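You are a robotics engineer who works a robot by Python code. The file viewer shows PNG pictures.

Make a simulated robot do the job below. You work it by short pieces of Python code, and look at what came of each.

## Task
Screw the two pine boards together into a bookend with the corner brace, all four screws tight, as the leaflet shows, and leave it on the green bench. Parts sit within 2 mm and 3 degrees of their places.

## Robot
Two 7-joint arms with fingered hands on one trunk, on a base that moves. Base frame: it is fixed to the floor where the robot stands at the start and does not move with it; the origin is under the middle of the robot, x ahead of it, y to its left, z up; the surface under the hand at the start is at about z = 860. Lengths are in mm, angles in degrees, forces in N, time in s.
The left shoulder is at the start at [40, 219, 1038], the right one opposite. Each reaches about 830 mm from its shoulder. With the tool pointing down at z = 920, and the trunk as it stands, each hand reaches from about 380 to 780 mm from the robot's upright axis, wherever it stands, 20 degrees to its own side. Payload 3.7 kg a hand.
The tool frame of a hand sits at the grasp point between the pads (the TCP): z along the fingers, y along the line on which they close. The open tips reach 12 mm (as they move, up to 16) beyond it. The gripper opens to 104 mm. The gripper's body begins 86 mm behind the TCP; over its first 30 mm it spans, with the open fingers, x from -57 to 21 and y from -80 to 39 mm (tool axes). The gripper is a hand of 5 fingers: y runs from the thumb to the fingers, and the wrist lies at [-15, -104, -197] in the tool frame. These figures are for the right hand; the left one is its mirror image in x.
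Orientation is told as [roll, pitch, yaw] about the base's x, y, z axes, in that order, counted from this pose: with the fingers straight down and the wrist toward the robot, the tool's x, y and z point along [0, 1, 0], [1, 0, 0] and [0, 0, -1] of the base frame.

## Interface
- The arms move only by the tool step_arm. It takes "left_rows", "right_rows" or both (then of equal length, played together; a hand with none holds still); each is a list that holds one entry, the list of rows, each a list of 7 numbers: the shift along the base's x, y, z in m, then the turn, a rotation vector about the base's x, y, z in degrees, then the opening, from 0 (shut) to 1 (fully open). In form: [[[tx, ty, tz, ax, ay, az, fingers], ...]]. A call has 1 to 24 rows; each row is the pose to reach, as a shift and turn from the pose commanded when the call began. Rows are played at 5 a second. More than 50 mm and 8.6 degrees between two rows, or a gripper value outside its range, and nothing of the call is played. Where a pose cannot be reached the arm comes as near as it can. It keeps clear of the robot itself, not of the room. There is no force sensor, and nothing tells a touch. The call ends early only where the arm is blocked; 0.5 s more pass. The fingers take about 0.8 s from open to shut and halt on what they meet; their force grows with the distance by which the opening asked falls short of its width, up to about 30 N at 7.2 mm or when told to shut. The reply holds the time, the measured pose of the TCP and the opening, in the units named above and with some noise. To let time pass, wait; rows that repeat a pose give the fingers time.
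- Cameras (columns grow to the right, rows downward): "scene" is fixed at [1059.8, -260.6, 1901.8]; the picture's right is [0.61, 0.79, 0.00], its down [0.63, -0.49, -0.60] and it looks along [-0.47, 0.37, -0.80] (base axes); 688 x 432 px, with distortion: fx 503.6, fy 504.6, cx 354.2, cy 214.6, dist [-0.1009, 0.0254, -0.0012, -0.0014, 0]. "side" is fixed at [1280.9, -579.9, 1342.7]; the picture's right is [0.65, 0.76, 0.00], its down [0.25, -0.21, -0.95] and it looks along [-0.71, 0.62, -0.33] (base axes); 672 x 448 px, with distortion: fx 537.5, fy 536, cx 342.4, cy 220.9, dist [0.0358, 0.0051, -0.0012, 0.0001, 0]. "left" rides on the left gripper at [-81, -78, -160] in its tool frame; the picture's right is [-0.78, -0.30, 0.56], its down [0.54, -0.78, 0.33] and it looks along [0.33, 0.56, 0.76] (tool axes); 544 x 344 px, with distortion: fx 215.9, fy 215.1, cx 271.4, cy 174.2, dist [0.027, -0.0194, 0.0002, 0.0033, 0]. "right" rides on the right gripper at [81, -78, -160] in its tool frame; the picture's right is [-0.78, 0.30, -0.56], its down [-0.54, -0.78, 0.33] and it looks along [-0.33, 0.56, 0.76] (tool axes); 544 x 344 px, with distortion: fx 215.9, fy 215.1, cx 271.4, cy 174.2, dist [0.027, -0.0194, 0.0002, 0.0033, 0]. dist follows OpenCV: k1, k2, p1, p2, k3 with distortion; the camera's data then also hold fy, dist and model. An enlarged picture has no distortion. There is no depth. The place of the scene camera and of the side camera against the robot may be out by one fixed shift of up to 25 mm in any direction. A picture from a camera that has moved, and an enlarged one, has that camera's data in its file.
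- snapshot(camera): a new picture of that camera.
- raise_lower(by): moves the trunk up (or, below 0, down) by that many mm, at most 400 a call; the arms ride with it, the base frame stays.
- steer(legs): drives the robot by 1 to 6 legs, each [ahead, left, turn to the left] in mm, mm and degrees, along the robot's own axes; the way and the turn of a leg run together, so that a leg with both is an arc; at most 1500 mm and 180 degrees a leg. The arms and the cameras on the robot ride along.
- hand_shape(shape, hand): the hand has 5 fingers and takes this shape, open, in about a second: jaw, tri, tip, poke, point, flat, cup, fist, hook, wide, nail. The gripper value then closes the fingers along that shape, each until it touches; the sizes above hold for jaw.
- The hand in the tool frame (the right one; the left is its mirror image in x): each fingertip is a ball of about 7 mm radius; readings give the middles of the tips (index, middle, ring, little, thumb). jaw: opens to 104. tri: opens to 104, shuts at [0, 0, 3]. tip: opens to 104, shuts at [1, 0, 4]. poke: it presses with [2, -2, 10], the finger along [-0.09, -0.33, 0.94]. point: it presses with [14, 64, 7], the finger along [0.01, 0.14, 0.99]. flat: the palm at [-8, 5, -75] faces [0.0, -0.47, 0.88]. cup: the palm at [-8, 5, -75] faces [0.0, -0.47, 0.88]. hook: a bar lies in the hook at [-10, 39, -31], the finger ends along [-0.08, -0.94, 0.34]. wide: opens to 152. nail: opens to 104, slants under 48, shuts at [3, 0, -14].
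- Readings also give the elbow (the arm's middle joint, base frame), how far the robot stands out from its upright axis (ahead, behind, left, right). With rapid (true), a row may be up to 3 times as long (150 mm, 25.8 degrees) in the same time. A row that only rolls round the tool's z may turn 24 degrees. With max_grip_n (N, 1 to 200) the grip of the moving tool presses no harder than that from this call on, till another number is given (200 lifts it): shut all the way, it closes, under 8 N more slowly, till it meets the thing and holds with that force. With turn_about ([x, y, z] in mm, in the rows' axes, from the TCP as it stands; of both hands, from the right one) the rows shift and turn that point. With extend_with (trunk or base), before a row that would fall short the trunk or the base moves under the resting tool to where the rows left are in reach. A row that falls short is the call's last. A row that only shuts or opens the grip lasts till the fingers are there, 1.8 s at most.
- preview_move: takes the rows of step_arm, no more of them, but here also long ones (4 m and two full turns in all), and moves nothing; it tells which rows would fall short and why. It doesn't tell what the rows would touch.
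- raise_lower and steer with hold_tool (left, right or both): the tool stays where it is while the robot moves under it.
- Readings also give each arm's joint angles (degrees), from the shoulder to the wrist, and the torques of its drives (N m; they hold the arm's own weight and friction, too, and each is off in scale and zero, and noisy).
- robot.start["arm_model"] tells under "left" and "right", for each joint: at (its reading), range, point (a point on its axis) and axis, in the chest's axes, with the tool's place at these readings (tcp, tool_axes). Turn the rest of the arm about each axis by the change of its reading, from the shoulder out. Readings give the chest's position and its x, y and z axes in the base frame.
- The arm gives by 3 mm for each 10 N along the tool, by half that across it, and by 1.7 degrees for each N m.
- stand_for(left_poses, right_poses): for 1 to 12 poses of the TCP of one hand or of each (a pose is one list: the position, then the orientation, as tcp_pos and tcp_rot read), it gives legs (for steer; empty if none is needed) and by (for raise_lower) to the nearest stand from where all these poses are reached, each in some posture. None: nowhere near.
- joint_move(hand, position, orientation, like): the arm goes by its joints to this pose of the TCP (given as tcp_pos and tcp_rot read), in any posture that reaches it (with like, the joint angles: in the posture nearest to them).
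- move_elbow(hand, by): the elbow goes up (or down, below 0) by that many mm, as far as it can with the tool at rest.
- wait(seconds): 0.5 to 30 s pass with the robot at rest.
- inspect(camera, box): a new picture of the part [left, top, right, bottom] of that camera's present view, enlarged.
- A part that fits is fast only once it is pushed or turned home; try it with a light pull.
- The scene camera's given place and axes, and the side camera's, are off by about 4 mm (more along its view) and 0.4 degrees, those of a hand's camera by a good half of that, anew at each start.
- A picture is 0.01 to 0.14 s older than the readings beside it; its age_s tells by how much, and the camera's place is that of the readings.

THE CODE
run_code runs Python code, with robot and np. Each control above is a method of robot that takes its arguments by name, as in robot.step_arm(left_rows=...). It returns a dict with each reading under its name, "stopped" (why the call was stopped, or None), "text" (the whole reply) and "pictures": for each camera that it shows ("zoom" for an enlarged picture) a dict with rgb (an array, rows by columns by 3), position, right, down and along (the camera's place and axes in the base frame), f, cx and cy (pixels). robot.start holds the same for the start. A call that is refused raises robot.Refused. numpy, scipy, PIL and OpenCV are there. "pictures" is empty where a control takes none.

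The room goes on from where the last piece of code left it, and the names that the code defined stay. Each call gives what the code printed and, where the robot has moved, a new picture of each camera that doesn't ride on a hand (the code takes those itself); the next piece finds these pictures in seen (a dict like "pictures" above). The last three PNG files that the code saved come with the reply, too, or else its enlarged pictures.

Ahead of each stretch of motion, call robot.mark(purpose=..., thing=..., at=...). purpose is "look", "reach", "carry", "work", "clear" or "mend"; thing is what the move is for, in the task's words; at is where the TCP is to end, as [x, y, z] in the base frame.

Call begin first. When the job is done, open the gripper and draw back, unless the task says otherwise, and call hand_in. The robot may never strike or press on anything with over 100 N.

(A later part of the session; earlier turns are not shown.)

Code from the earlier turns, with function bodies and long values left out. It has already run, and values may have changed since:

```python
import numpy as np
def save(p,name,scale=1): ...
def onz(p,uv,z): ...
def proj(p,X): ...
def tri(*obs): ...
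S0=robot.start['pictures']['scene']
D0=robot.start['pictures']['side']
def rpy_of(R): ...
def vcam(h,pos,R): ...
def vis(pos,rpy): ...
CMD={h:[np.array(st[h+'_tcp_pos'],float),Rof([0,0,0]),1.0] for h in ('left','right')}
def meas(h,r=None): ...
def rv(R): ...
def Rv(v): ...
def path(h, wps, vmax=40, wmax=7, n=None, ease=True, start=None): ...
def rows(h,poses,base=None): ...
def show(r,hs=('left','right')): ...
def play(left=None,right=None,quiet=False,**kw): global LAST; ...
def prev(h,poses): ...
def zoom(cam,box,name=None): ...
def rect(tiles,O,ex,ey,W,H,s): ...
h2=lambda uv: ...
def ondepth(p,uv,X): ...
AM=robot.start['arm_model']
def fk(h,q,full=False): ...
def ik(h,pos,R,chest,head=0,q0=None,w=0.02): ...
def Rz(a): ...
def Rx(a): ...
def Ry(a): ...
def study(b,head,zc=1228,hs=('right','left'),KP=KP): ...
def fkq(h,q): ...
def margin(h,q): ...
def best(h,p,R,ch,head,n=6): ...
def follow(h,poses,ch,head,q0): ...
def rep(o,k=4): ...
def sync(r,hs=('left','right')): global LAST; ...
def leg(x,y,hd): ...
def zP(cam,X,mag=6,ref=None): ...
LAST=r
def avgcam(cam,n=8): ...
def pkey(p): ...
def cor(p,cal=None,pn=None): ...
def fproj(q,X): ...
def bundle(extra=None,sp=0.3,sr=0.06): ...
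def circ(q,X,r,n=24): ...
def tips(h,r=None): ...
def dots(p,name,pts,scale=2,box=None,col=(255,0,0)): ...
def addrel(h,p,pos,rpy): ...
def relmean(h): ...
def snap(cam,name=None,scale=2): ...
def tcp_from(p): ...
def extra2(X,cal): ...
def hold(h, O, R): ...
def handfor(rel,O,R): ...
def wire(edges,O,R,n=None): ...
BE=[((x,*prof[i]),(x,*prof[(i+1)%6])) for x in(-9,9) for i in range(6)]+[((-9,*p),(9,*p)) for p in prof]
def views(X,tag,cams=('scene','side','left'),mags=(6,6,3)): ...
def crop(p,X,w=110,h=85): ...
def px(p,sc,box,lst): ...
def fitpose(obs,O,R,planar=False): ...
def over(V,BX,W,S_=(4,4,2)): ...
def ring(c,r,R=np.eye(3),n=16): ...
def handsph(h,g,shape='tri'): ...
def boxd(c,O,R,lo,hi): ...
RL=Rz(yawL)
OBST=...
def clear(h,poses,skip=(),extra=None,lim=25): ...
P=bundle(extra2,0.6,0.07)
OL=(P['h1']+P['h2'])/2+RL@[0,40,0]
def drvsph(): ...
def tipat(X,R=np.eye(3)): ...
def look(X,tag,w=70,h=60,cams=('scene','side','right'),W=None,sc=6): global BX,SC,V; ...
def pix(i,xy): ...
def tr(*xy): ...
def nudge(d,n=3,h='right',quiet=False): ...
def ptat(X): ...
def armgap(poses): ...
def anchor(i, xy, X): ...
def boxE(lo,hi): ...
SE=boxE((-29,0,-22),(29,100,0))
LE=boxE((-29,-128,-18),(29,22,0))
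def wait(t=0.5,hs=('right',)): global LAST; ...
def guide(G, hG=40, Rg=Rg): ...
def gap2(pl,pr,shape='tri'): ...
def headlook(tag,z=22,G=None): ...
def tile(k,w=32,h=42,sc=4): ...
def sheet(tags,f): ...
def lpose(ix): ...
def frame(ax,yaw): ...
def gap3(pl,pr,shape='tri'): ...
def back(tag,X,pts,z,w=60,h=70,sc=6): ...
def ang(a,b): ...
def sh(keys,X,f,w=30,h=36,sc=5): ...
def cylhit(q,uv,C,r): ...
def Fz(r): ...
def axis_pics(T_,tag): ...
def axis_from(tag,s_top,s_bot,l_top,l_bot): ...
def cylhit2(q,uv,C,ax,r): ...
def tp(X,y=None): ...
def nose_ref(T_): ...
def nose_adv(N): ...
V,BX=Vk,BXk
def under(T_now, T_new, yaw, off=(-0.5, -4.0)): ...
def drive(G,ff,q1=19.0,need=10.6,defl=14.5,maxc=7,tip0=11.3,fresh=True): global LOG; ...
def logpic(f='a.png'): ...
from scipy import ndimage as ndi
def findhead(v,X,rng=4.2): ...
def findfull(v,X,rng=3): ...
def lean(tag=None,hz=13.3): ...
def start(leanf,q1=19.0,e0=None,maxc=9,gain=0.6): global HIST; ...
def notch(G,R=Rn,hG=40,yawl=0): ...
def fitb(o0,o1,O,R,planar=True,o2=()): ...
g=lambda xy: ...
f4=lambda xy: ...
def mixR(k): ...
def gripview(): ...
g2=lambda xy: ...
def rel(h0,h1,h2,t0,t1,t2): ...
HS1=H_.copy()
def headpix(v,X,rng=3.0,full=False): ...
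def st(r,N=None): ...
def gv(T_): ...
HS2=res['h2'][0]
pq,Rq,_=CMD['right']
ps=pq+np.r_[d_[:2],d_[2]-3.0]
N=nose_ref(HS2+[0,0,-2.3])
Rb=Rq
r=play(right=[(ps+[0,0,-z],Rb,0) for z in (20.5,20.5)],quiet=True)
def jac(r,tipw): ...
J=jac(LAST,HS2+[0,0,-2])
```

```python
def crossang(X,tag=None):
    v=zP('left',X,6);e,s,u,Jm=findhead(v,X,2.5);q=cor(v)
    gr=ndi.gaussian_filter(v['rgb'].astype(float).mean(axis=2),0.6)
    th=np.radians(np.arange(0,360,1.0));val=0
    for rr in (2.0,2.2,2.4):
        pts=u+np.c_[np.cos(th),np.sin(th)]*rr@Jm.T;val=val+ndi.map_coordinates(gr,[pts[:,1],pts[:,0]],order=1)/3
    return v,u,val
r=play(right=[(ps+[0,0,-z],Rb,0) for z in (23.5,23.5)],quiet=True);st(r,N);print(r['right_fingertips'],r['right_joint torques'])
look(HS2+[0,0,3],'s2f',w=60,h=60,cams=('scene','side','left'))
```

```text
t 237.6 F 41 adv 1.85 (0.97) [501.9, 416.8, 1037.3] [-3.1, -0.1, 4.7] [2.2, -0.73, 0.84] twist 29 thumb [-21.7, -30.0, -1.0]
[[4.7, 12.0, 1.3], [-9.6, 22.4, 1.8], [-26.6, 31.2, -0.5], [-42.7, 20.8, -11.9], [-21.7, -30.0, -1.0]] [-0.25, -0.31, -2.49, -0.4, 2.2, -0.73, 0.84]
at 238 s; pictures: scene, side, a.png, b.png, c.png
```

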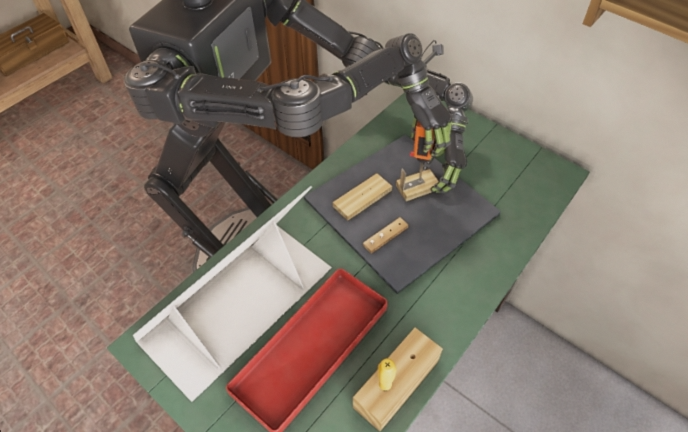

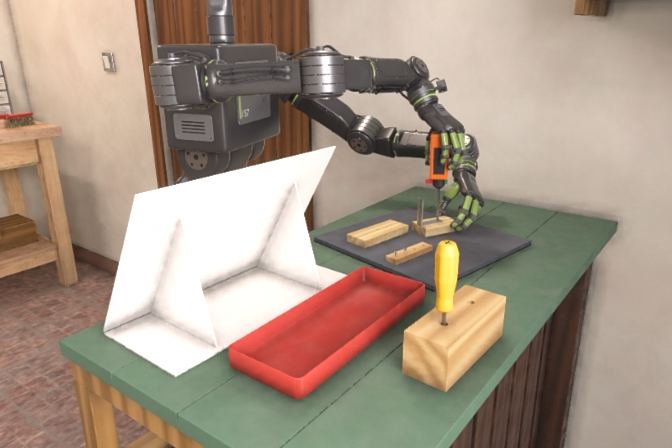

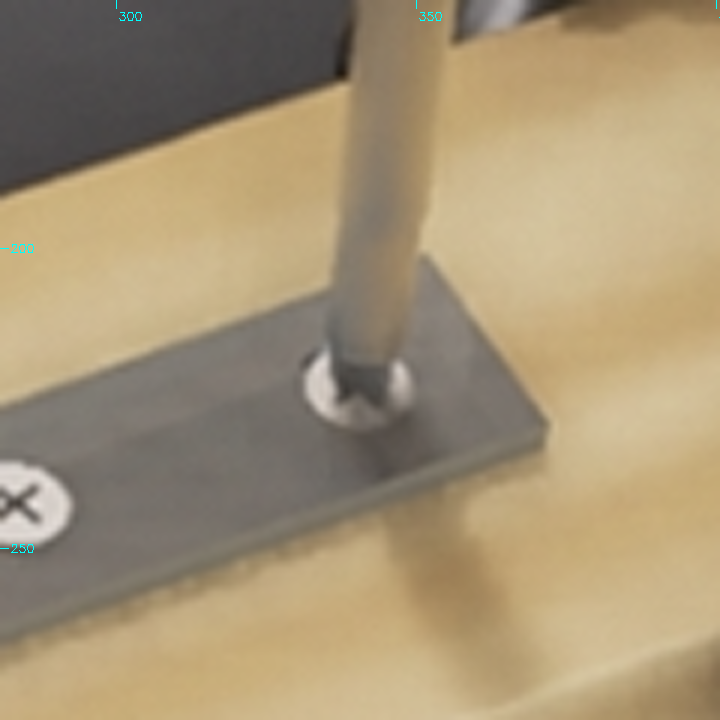

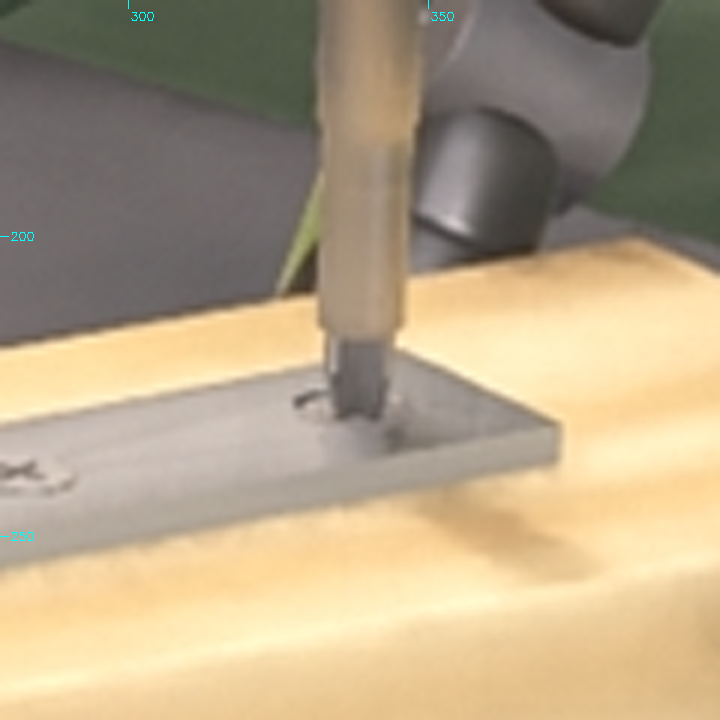

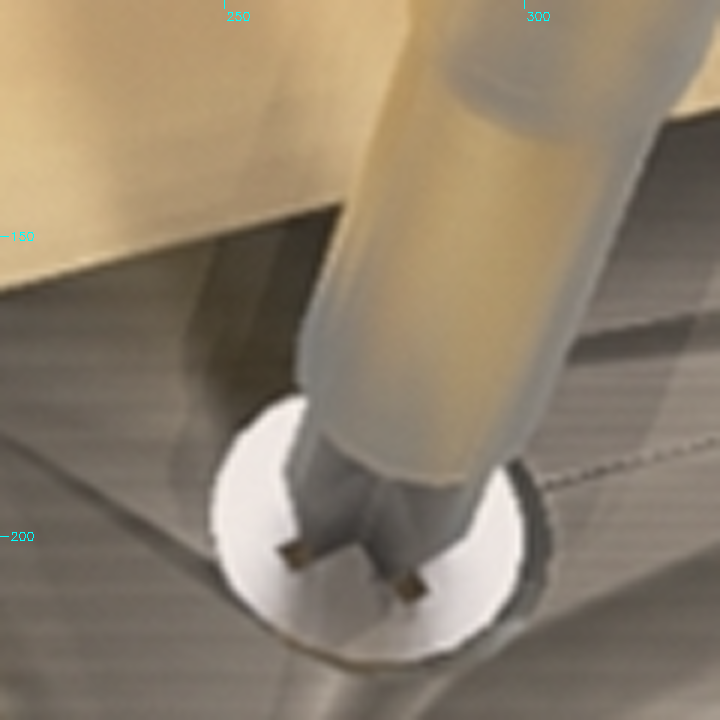

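```python
robot.mark(purpose='clear',thing='cordless screwdriver off the second screw',at=[float(v) for v in ps+[0,0,25]])
r=play(right=[(ps+[0,0,z],Rb,0) for z in (-12,-3,5,16,25)],quiet=True);st(r);print(r['right_fingertips'],r['right_joint torques'])
look(HS2+[-3,-13,8],'s2g',w=70,h=70,cams=('scene','side','left'))
v=zP('left',HS1+[3,13,-2],4);save(v,'c.png',2)
```

```text
t 239.2 F 0 [500.3, 417.3, 1065.9] [-2.3, 0.3, 3.1] [-1.15, 0.11, -0.09] twist 21 thumb [-15.1, -28.1, 0.8]
[[6.3, 18.0, 3.2], [-9.4, 25.1, 4.1], [-27.8, 31.1, -0.3], [-42.7, 20.8, -11.9], [-15.1, -28.1, 0.8]] [18.94, 0.5, 5.61, -0.72, -1.15, 0.11, -0.09]
at 239 s; pictures: scene, side, a.png, b.png, c.png
```

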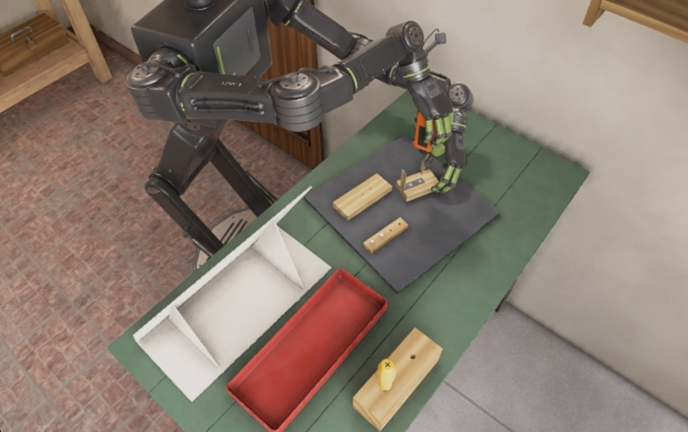

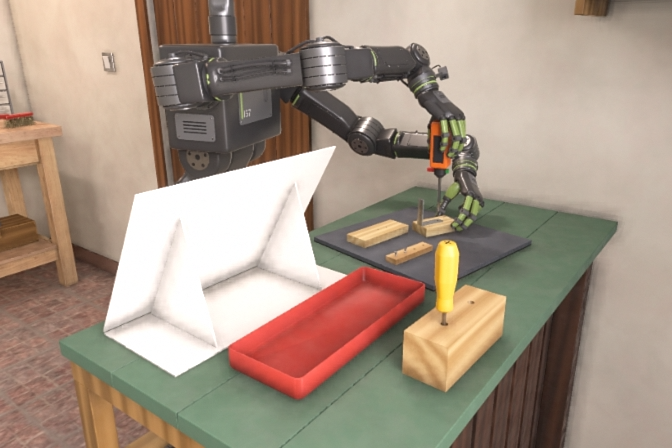

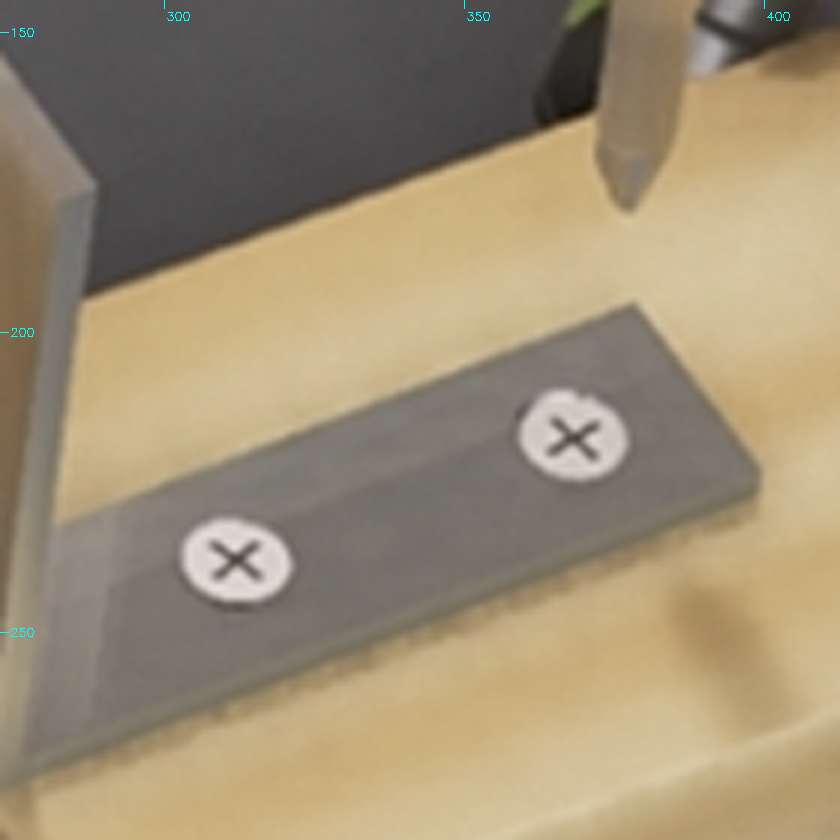

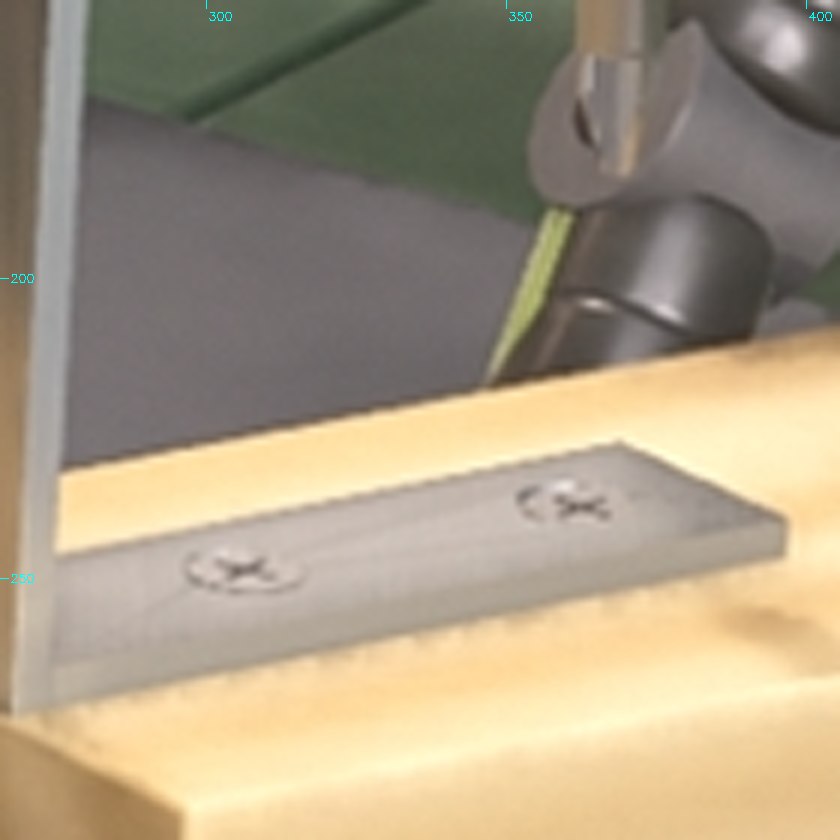

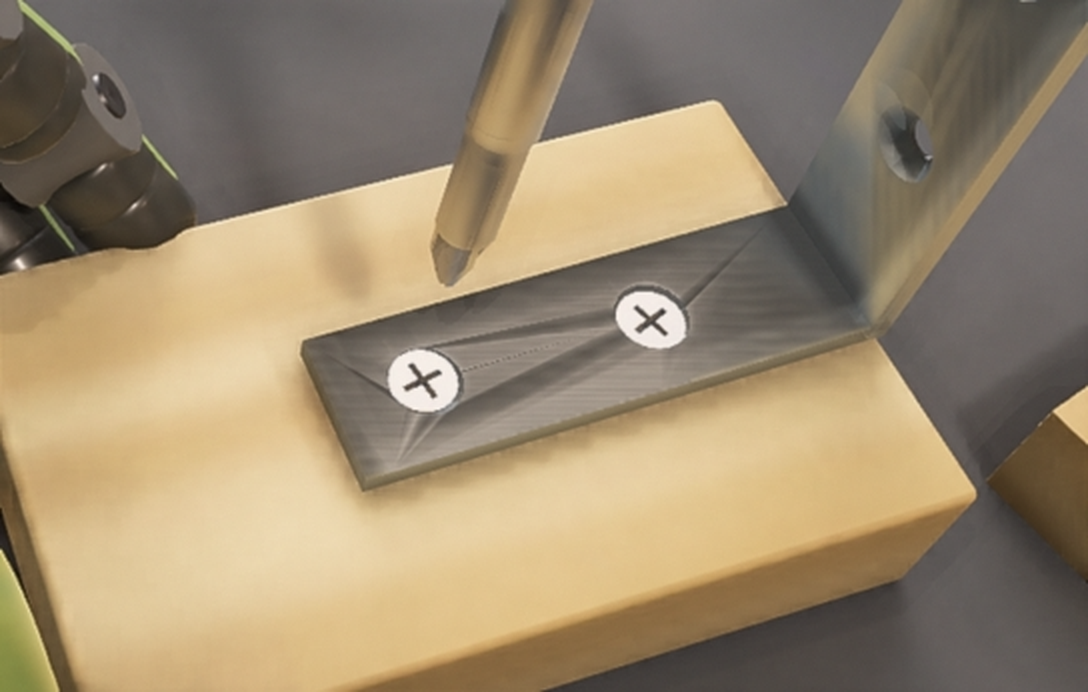

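```python
print(OL,rpy_of(RL) if 0 else RL, P)
print(BE,SE,LE)
```

```text
[434.59 317.7  890.39] [[ 1.   -0.05  0.  ]
 [ 0.05  1.    0.  ]
 [ 0.    0.    1.  ]] {'A1': array([577.66, 376.9 , 881.93]), 'A2': array([571.93, 404.6 , 882.46]), 'B1': array([608.53, 356.7 , 881.9 ]), 'B2': array([636.08, 362.21, 881.96]), 'BA': array([570.37, 415.6 , 890.88]), 'BB': array([646.87, 364.36, 890.73]), 'Bc': array([582.97, 351.73, 890.56]), 'Bcb': array([582.89, 351.68, 872.54]), 'Bi': array([585.48, 355.55, 890.08]), 'Lb': array([469.5 , 190.94, 872.56]), 'Lmm': array([411.26, 188.11, 890.35]), 'Lmp': array([404.56, 338.55, 890.33]), 'Lpm': array([469.34, 190.95, 890.45]), 'Lpp': array([462.78, 341.12, 890.47]), 'Sb': array([531.1 , 348.48, 872.62]), 'Smm': array([474.19, 348.97, 894.21]), 'Smp': array([476.34, 448.38, 894.23]), 'Spm': array([531.16, 347.81, 894.05]), 'Spp': array([533.69, 447.14, 893.96]), 'dh': array([848.29,  61.99, 930.94]), 'g1': array([503.1 , 374.11, 894.24]), 'g2': array([503.8 , 402.08, 894.14]), 'h1': array([435.79, 291.75, 890.37]), 'h2': array([437.06, 263.74, 890.41]), 'kc': array([873.16, 120.3 , 930.83]), 'ot': array([ 846.43,   62.05, 1087.58]), 's1': array([563.61, 279.96, 893.35]), 's2': array([564.34, 249.79, 893.4 ]), 's3': array([565.07, 219.72, 893.37]), 's4': array([565.87, 189.65, 893.32]), 'tb': array([581.54, 175.29, 872.6 ]), 'tmm': array([551.37, 174.34, 884.27]), 'tmp': array([548.18, 294.49, 884.3 ]), 'tpm': array([581.45, 175.2 , 884.47]), 'tpp': array([578.1 , 295.34, 884.24]), 'yt': array([ 863.85,  -24.55, 1057.59])}
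[((-9, 0, 0), (-9, 65, 0)), ((-9, 65, 0), (-9, 65, 3.2)), ((-9, 65, 3.2), (-9, 3.2, 3.2)), ((-9, 3.2, 3.2), (-9, 3.2, 65)), ((-9, 3.2, 65), (-9, 0, 65)), ((-9, 0, 65), (-9, 0, 0)), ((9, 0, 0), (9, 65, 0)), ((9, 65, 0), (9, 65, 3.2)), ((9, 65, 3.2), (9, 3.2, 3.2)), ((9, 3.2, 3.2), (9, 3.2, 65)), ((9, 3.2, 65), (9, 0, 65)), ((9, 0, 65), (9, 0, 0)), ((-9, 0, 0), (9, 0, 0)), ((-9, 65, 0), (9, 65, 0)), ((-9, 65, 3.2), (9, 65, 3.2)), ((-9, 3.2, 3.2), (9, 3.2, 3.2)), ((-9, 3.2, 65), (9, 3.2, 65)), ((-9, 0, 65), (9, 0, 65))] [([-29, 0, -22], [29, 0, -22]), ([-29, 0, 0], [29, 0, 0]), ([-29, 100, -22], [29, 100, -22]), ([-29, 100, 0], [29, 100, 0]), ([-29, 0, -22], [-29, 100, -22]), ([-29, 0, 0], [-29, 100, 0]), ([29, 0, -22], [29, 100, -22]), ([29, 0, 0], [29, 100, 0]), ([-29, 0, -22], [-29, 0, 0]), ([-29, 100, -22], [-29, 100, 0]), ([29, 0, -22], [29, 0, 0]), ([29, 100, -22], [29, 100, 0])] [([-29, -128, -18], [29, -128, -18]), ([-29, -128, 0], [29, -128, 0]), ([-29, 22, -18], [29, 22, -18]), ([-29, 22, 0], [29, 22, 0]), ([-29, -128, -18], [-29, 22, -18]), ([-29, -128, 0], [-29, 22, 0]), ([29, -128, -18], [29, 22, -18]), ([29, -128, 0], [29, 22, 0]), ([-29, -128, -18], [-29, -128, 0]), ([-29, 22, -18], [-29, 22, 0]), ([29, -128, -18], [29, -128, 0]), ([29, 22, -18], [29, 22, 0])]
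at 239 s; pictures: none, as the robot has not moved
```

```python
h1_=np.array([491.5,378.0,894.2]);h2_=np.array([498.1,405.3,894.2]);dv=(h2_-h1_)/np.linalg.norm(h2_-h1_)
yawS=np.degrees(np.arctan2(-dv[0],dv[1]));RS3=Rz(yawS);OS3=h1_-dv*26.3;print(yawS,OS3)
Wm=np.vstack([wire(BE,OS3,RS3),wire(SE,OS3,RS3)])
look(OS3+RS3@[0,40,15],'sub',w=165,h=125,cams=('scene','side'),W=Wm,sc=4)
v=zP('left',OS3+RS3@[0,40,10],2.6);dots(v,'c.png',proj(cor(v),Wm),scale=2);V.append(v);BX.append((0,0,544,344))
```

```text
-13.59094844784137 [485.32 352.44 894.2 ]
at 239 s; pictures: a.png, b.png, c.png
```

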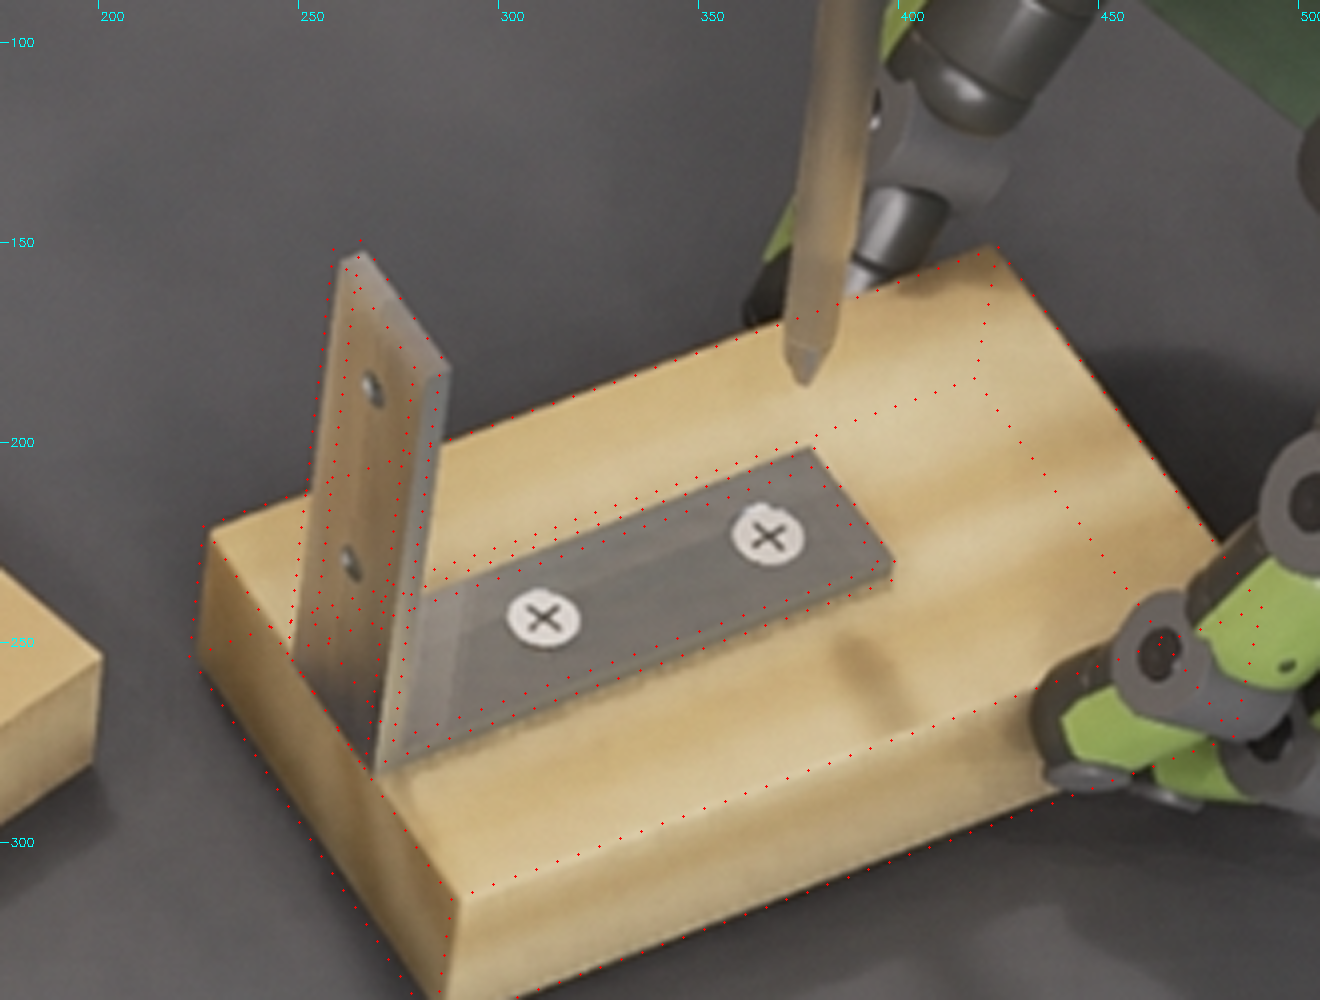

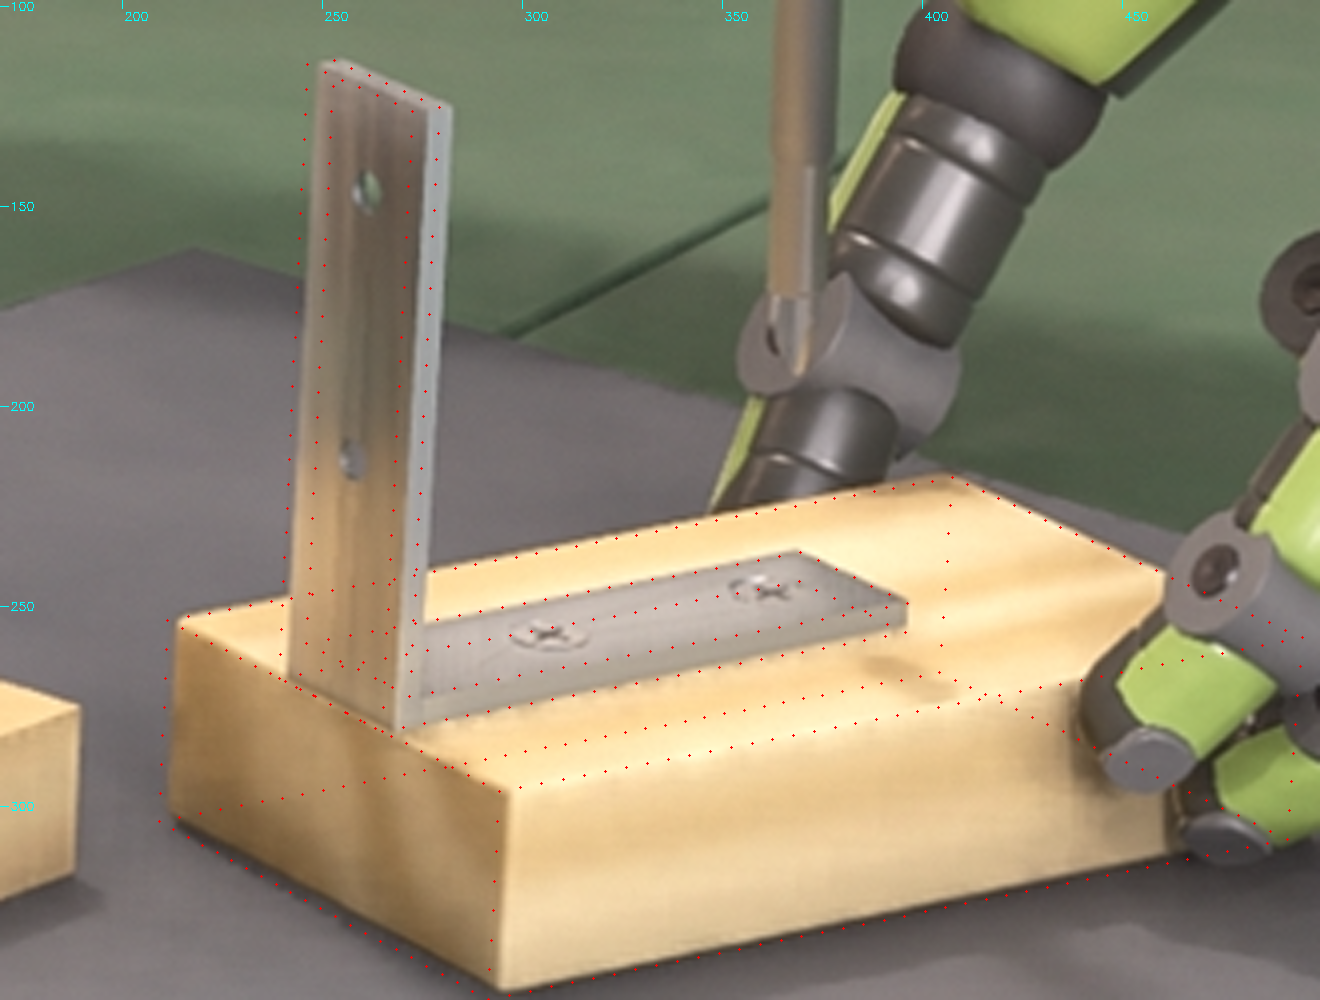

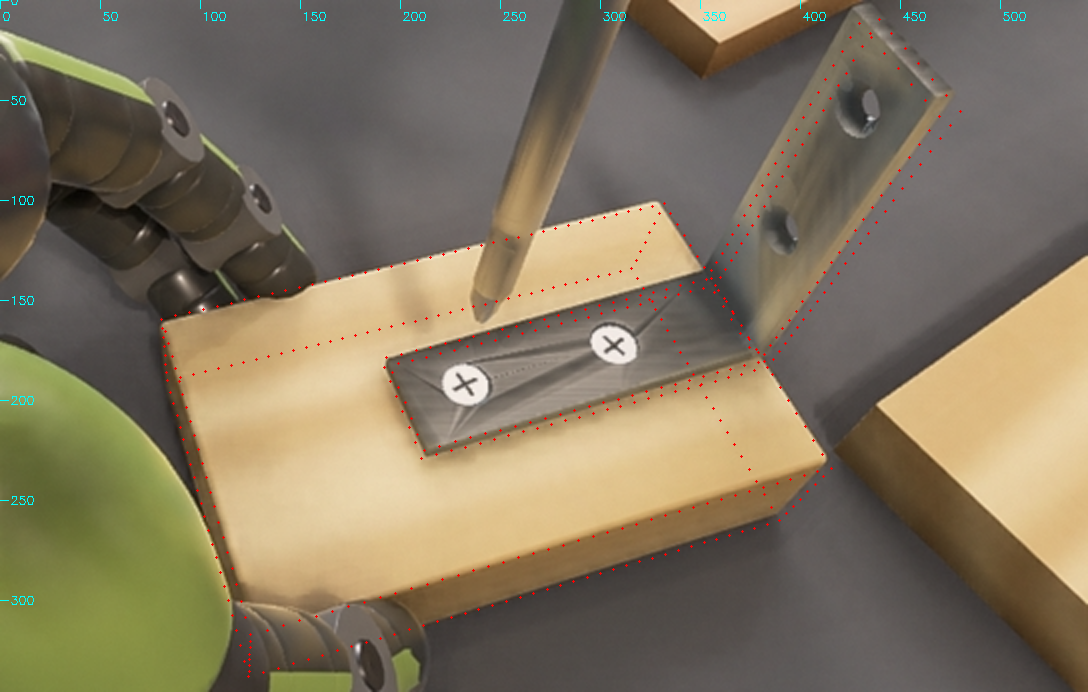

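```python
OB,RB=fitb([((-9,0,65),(340,262)),((-9,3.2,65),(362,252)),((9,0,65),(430,378)),((9,3.2,65),(451,369)),((9,0,0),(372,775)),((-9,0,0),(294,663)),((-9,65,3.2),(810,447)),((9,65,3.2),(894,560))],
 [((-9,0,65),(319,64)),((9,0,65),(428,112)),((9,3.2,65),(452,107)),((9,0,0),(397,730)),((-9,0,0),(289,678)),((-9,65,3.2),(800,550)),((9,65,3.2),(907,601)),((9,65,0),(906,626))],OS3,RS3,planar=False)
OBp,RBp=fitb([((-9,0,65),(340,262)),((-9,3.2,65),(362,252)),((9,0,65),(430,378)),((9,3.2,65),(451,369)),((9,0,0),(372,775)),((-9,0,0),(294,663)),((-9,65,3.2),(810,447)),((9,65,3.2),(894,560))],
 [((-9,0,65),(319,64)),((9,0,65),(428,112)),((9,3.2,65),(452,107)),((9,0,0),(397,730)),((-9,0,0),(289,678)),((-9,65,3.2),(800,550)),((9,65,3.2),(907,601)),((9,65,0),(906,626))],OS3,RS3,planar=True)
OSb,RSb=fitb([((-28.8,0,0),(210,532)),((28.8,0,0),(461,896)),((-28.8,99.5,0),(994,246))],[((-28.8,0,0),(178,620)),((28.8,0,0),(511,792)),((28.8,0,-21.6),(503,991)),((-28.8,0,-21.6),(171,814)),((-28.8,99.5,0),(952,476))],OS3,RS3,planar=True)
print(RSb.T@(OBp-OSb))
relS=hold('left',OBp,RBp);RT=RL@Rx(90)
pT,RhT=handfor(relS,OL,RT);print(pT,rpy_of(RhT),CMD['left'][0],LAST['left_joint angles'],AM['left']['range'])
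ch=np.array(LAST['chest position'])
for o in best('left',pT,RhT,ch,28.7)[:6]: print(round(o[0],1),np.round(o[1]),np.round(o[3]),np.round(o[4]))
```

```text
res [ 0.1 -0.1  1.3 -0.1 -1.   0.   0.4 -0.2  0.4  0.8 -0.5  0.1  0.2  0.   0.3 -0.2 -0.3  0.2 -0.2 -0.2  0.4 -0.1 -0.7  0.4 -0.6  0.1 -0.6 -0.5  0.4 -0.6  0.2
  0.5]
[487.27 351.74 894.81] [ -0.07   0.25 -11.91]
res [-0.  -0.4  1.2 -0.4 -1.1 -0.4  0.4 -0.7  0.9  0.7 -0.1  0.2  0.3 -0.3  0.5 -0.7 -0.6  1.2 -0.4  0.7  0.1  0.7 -0.4  1.3 -0.3  1.2 -0.7  0.3  0.4 -0.   0.2
  1.1]
[487.01 352.25 894.2 ] [  0.     0.   -11.76]
res [ 0.3 -0.8  0.6  0.5  0.9 -0.3 -0.3  0.3  0.2 -0.4 -0.5  0.8 -0.7  1.2 -0.2 -0. ]
[486.09 353.26 894.2 ] [  0.     0.   -12.96]
[ 1.12 -0.77  0.  ]
[437.27 322.73 975.13] [53.    1.04  2.63] [507.12 434.62 889.3 ] [52.3, 12.6, -29.1, 45.6, 78.3, -75.3, -24.0] [[-66.0, 170.0], [-23.0, 147.0], [-147.0, 147.0], [2.0, 144.0], [-164.0, 164.0], [-115.0, 115.0], [-172.0, 172.0]]
14.6 [  97.   -7. -119.  100.   47. -100.   68.] [ 261.  409. 1258.] [ 342.  170. 1108.]
11.8 [  28.  -11.  -55.  100.  -43. -103.   -8.] [135. 316. 961.] [ 342.  170. 1108.]
11.4 [  28.  -12.  -54.  100.  -44. -103.   -8.] [133. 313. 960.] [ 342.  170. 1108.]
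11.3 [  28.  -12.  -54.  100.  -44. -103.   -9.] [133. 313. 960.] [ 342.  170. 1108.]
11.3 [  28.  -12.  -54.  100.  -44. -103.   -9.] [133. 313. 960.] [ 342.  170. 1108.]
11.2 [  27.  -12.  -54.  100.  -44. -102.   -9.] [132. 312. 959.] [ 342.  170. 1108.]
at 239 s; pictures: none, as the robot has not moved
```

```python
Tg=HS2+[0,0,20]
look(Tg,'tipn',w=45,h=45,cams=('scene','side','left'),sc=8)
b_=back('s2gscene',HS2+[-3,-13,8],[(546,424),(602,456),(551,456),(596,420)],897.4,w=70,h=70)
print(ang(b_[0],b_[1]),ang(b_[2],b_[3]))
```

```text
(13.3, 4.9) (6.3, 5.0)
at 239 s; pictures: a.png, b.png, c.png
```

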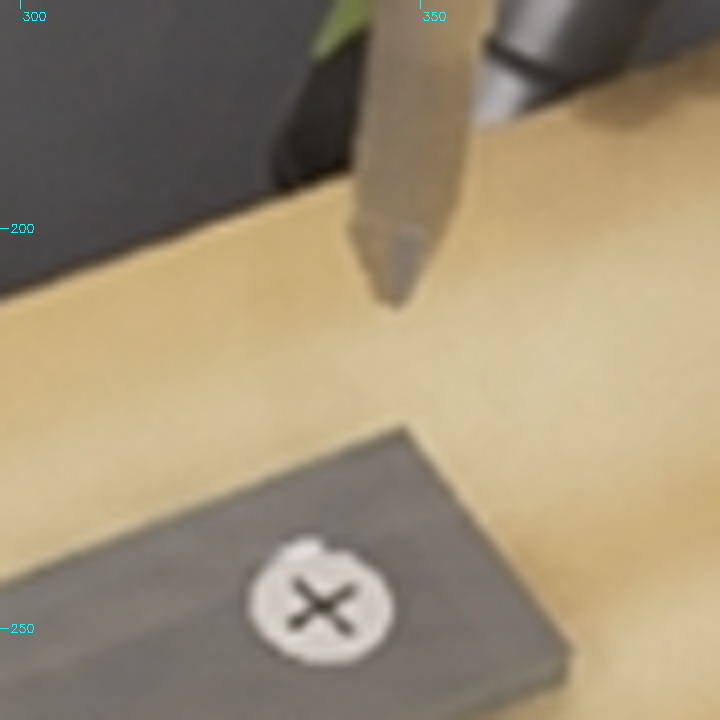

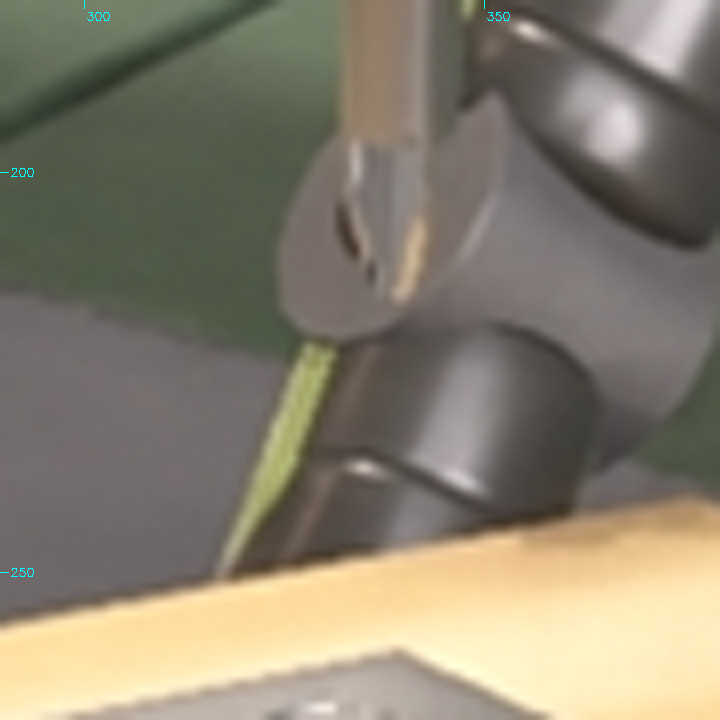

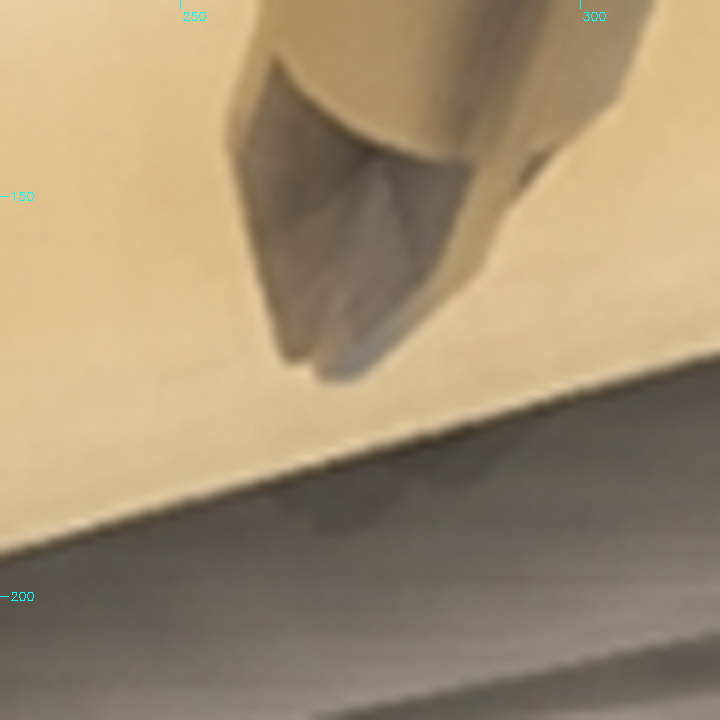

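```python
T_,rr=tr((394,306),(392,300),(322,366));print(T_,rr)
for z in (7.5,8.5):
    pts=[onz(cor(V[2]),pix(2,u),T_[2]+z) for u in [(268,50),(490,162)]]
    d=pts[1]-pts[0];print(z,np.linalg.norm(d),(np.degrees(np.arctan2(d[1],d[0]))+45)%90, (pts[0]+pts[1])/2-T_)
print(V[2]['position'])
b_=[onz(cor(V[0]),pix(0,u),897.4) for u in [(294,580),(354,632),(288,629),(356,583)]];print(ang(b_[0],b_[1]),ang(b_[2],b_[3]))
GV=[zP('side',T_+[0,0,125],3,D0),zP('scene',T_+[0,0,105],4,S0),zP('left',T_+[0,0,100],1.6)];save(GV[0],'a.png',2);save(GV[1],'b.png',2);save(GV[2],'c.png',2)
```

```text
[497.67 407.37 920.36] [0.1, 0.1, 0.2]
7.5 3.882697784039061 72.74363683586478 [0.08 0.27 7.5 ]
8.5 3.8541553383386287 72.74363683586532 [-0.37  0.84  8.5 ]
[ 437.4  483.  1065.4]
(0.5, 4.8) (1.9, 5.2)
at 239 s; pictures: a.png, b.png, c.png
```

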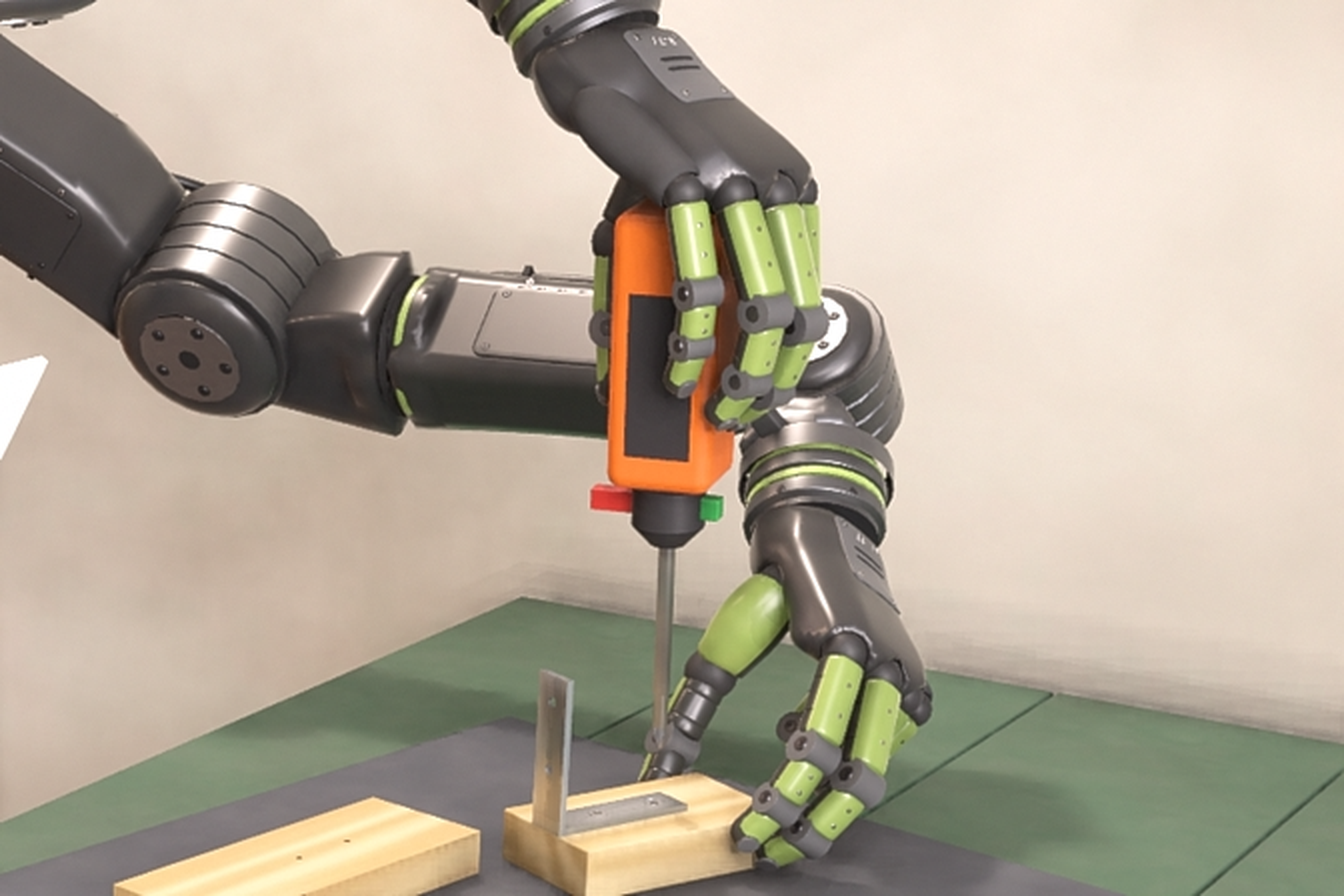

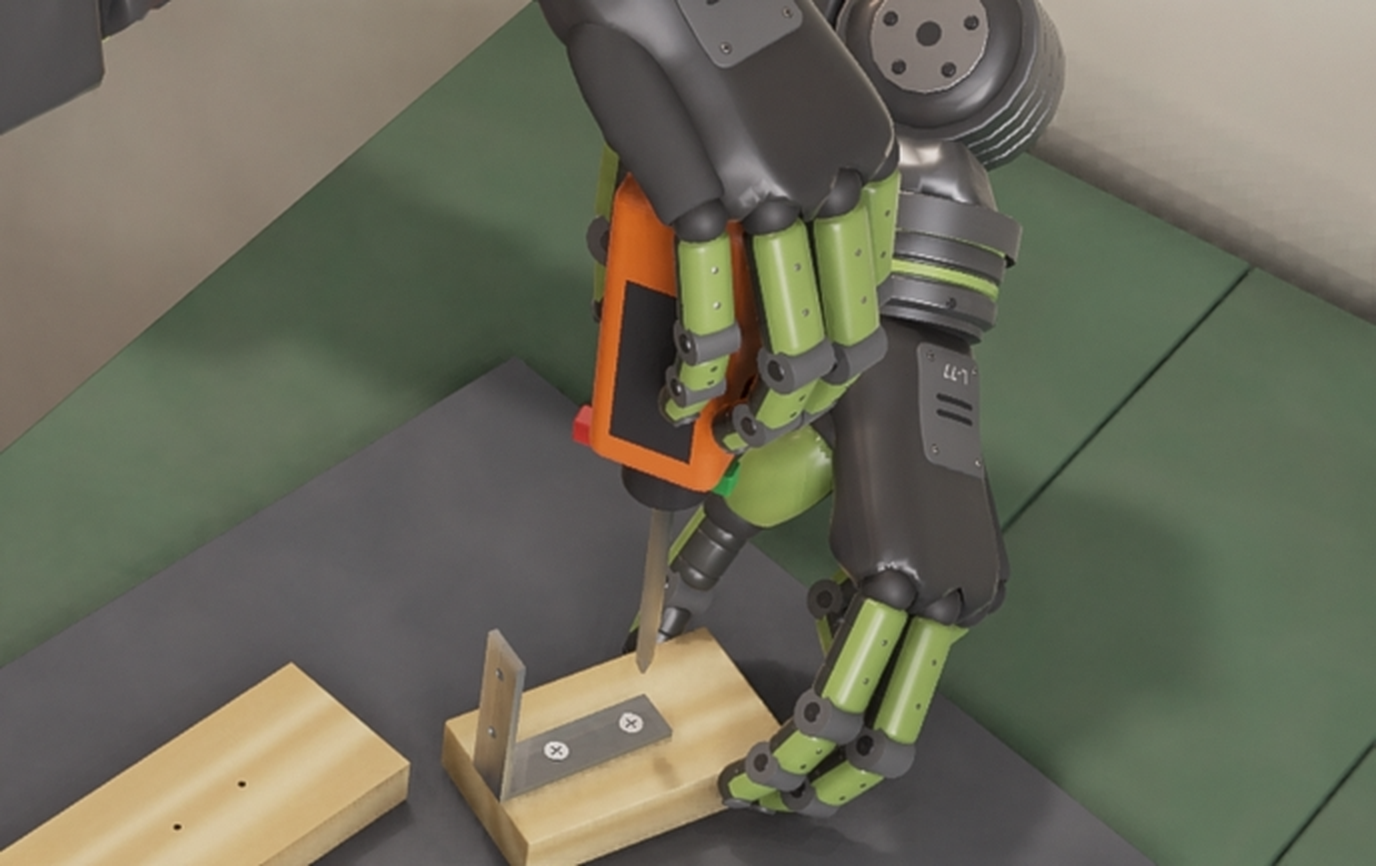

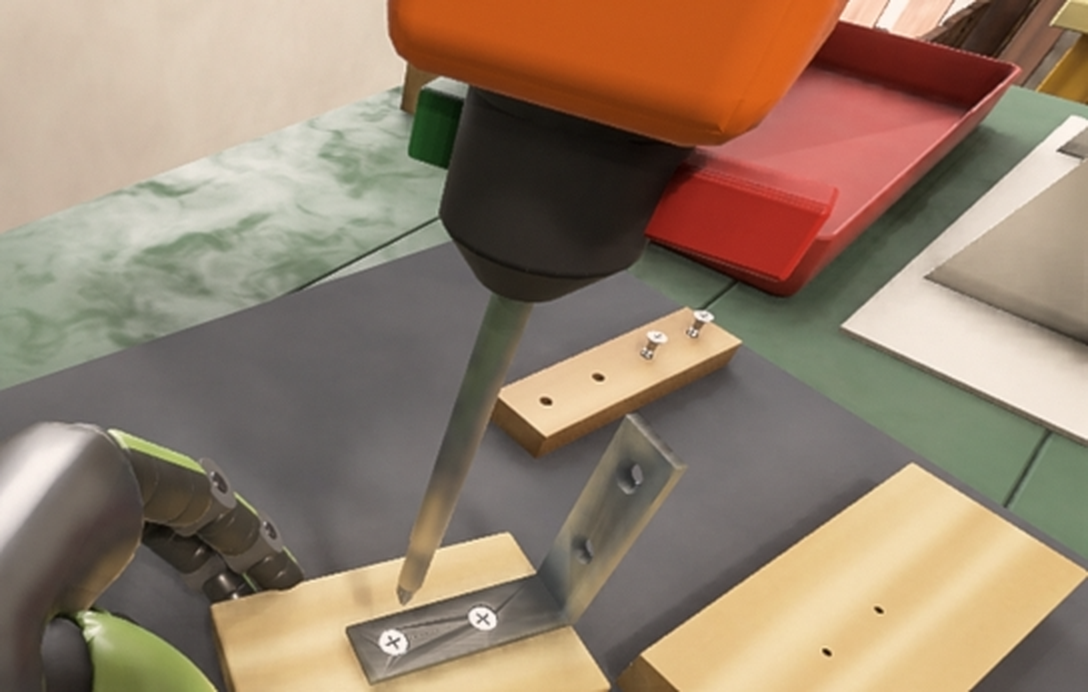

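```python
A,B,C=[cor(v) for v in GV]
def panel(A,B,pts):
    X={n:tri((A,g2(u)),(B,g2(v))) for n,u,v in pts}
    for n in X: print(n,X[n])
    zb=(X['BL'][0][2]+X['BR'][0][2])/2
    d=onz(B,g2(pts[2][2]),zb)-onz(B,g2(pts[1][2]),zb);yaw=np.degrees(np.arctan2(d[1],d[0]))
    c=(X['BL'][0]+X['BR'][0])/2+Rz(yaw)@[0,21.35,0];return c,yaw
c_,yD=panel(A,B,[('TL',(630,294),(625,282)),('BL',(623,456),(610,436)),('BR',(686,461),(689,463))])
top_,rr=tri((A,g2((667,545))),(C,g2((513,297))));print(c_,yD,top_,rr,np.degrees((c_-T_)[:2]/(c_-T_)[2]),np.degrees((top_-T_)[:2]/(top_-T_)[2]))
```

```text
TL (array([ 497.53,  373.3 , 1110.1 ]), [0.3, 0.3])
BL (array([ 496.49,  376.54, 1046.27]), [0.2, 0.2])
BR (array([ 519.22,  387.06, 1046.63]), [0.4, 0.4])
[ 498.6   401.04 1046.45] 25.67816826999758 [ 496.97  405.83 1005.71] [0.1, 0.1] [ 0.42 -2.88] [-0.47 -1.04]
at 239 s; pictures: none, as the robot has not moved
```

```python
axd=np.array([np.tan(np.radians(0.3)),np.tan(np.radians(-2.4)),1]);axd/=np.linalg.norm(axd)
relD=hold('right',T_,frame(axd,25.7));print(relD[0])
YD=25.7+18
S3=np.r_[P['s3'][:2],893.8]
W_=[(*tipat([525,372,938],Rz(29)),0),(*tipat([560,270,930],Rz(40)),0),(*tipat(S3+[0,4,14],Rz(YD)),0),(*tipat(S3+[0,0,5],Rz(YD)),0)]
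pr=path('right',W_,vmax=36)
OBST['short']=(OSb,RSb,np.array([-28.8,0,-21.6]),np.array([28.8,99.5,0]));OBST['brace']=(OBp,RBp,np.array([-9,0,0]),np.array([9,3.2,65]))
print(len(pr),rpy_of(pr[-1][1]));clear('right',pr,extra=drvsph(),lim=40);_=prev('right',pr)
pL,RL0,gL=CMD['left']
def lmix(k): return Rv(rv(RhT@RL0.T)*k)@RL0
WL=[(pL+[0,0,14],lmix(0.02),gL),(np.array([497,420,950.]),lmix(0.25),gL),(np.array([465,372,998.]),lmix(0.62),gL),(pT+[0,3,20],lmix(0.96),gL),(pT+[0,0,12],RhT,gL)]
pl=path('left',WL,vmax=30,wmax=6.5);print(len(pl))
SUB=np.vstack([wire(BE,np.zeros(3),np.eye(3)),wire(SE,np.zeros(3),np.eye(3))])
subsph=np.c_[relS[0]+SUB@relS[1].T,np.zeros(len(SUB))]
clear('left',pl,extra=subsph,skip=('short','brace'),lim=60);clear('left',pl[3:],extra=subsph,skip=('short','brace'),lim=60)
o=follow('left',pl,ch,28.7,LAST['left_joint angles']);rep(o,3);_=prev('left',pl+[(pT,RhT,gL)])
pl2=[CMD['left']]*4+pl;gap2(pl2,pr)
```

```text
[ -3.05  -2.99 144.8 ]
8 [-4.62  0.21 21.18]
clearance right {'short': (32.5, 0, [-3.132161662282331, -2.989744906347393, 143.8033654022734]), 'brace': (30.7, 1, [-4.661206177333476, -3.058150019059728, 124.86511459572988]), 'strip': (3.3, 7, [-3.132161662282331, -2.989744906347393, 143.8033654022734]), 'mat': (24.0, 7, [-3.132161662282331, -2.989744906347393, 143.8033654022734]), 'table': (31.8, 7, [-3.132161662282331, -2.989744906347393, 143.8033654022734])}
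every row is in reach
right fingertips at the last pose, as now bent (base frame): [[577.0, 247.0, 1041.0], [588.0, 234.0, 1041.0], [600.0, 220.0, 1047.0], [597.0, 204.0, 1060.0], [541.0, 211.0, 1045.0]]
16
clearance left {'mat': (8.3, 0, [-56.992860619715444, 27.620886940336852, 64.35872070140196]), 'table': (16.1, 0, [-56.992860619715444, 27.620886940336852, 64.35872070140196]), 'long': (10.8, 15, [-70.78099327561569, -10.372912854361628, 47.201839428173216])}
clearance left {'mat': (25.5, 0, [-56.992860619715444, 27.620886940336852, 64.35872070140196]), 'table': (33.3, 0, [-56.992860619715444, 27.620886940336852, 64.35872070140196]), 'long': (10.8, 12, [-70.78099327561569, -10.372912854361628, 47.201839428173216])}
   0 [ 52.  13. -30.  49.  77. -75. -21.] e0.0 elb [ 155.  488. 1050.] wr [ 433.  581. 1054.]
   3 [ 51.  18. -37.  75.  61. -77.  -2.] e0.0 elb [ 135.  505. 1048.] wr [ 417.  514. 1131.]
   6 [ 54.  18. -45.  93.  43. -86.  13.] e0.0 elb [ 142.  508. 1058.] wr [ 393.  422. 1183.]
   9 [ 58.  14. -57. 103.  26. -99.  22.] e0.0 elb [ 166.  493. 1069.] wr [ 369.  322. 1195.]
   12 [  69.    9.  -81.  106.   21. -109.   37.] e0.0 elb [ 206.  480. 1119.] wr [ 346.  227. 1164.]
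   15 [  92.   -3. -111.  101.   40. -107.   61.] e0.0 elb [ 255.  428. 1228.] wr [ 342.  170. 1120.]
left hand would fall short: row 7, 8, 9, 10, 11, 12, 13, 14, 15, 16, 17 (row 7: the arm would meet the other arm; short by 14.0 mm and 5.0 degrees; another posture of the arm reaches the last pose; with extend_with the robot looks for a place from which the rows are in reach)
left fingertips at the last pose, as now bent (base frame): [[469.0, 323.0, 966.0], [469.0, 333.0, 980.0], [435.0, 286.0, 1035.0], [434.0, 289.0, 1047.0], [402.0, 323.0, 974.0]]
gap (np.float64(10.9), 14, (np.int64(5), np.int64(7)))
at 239 s; pictures: scene, side
```

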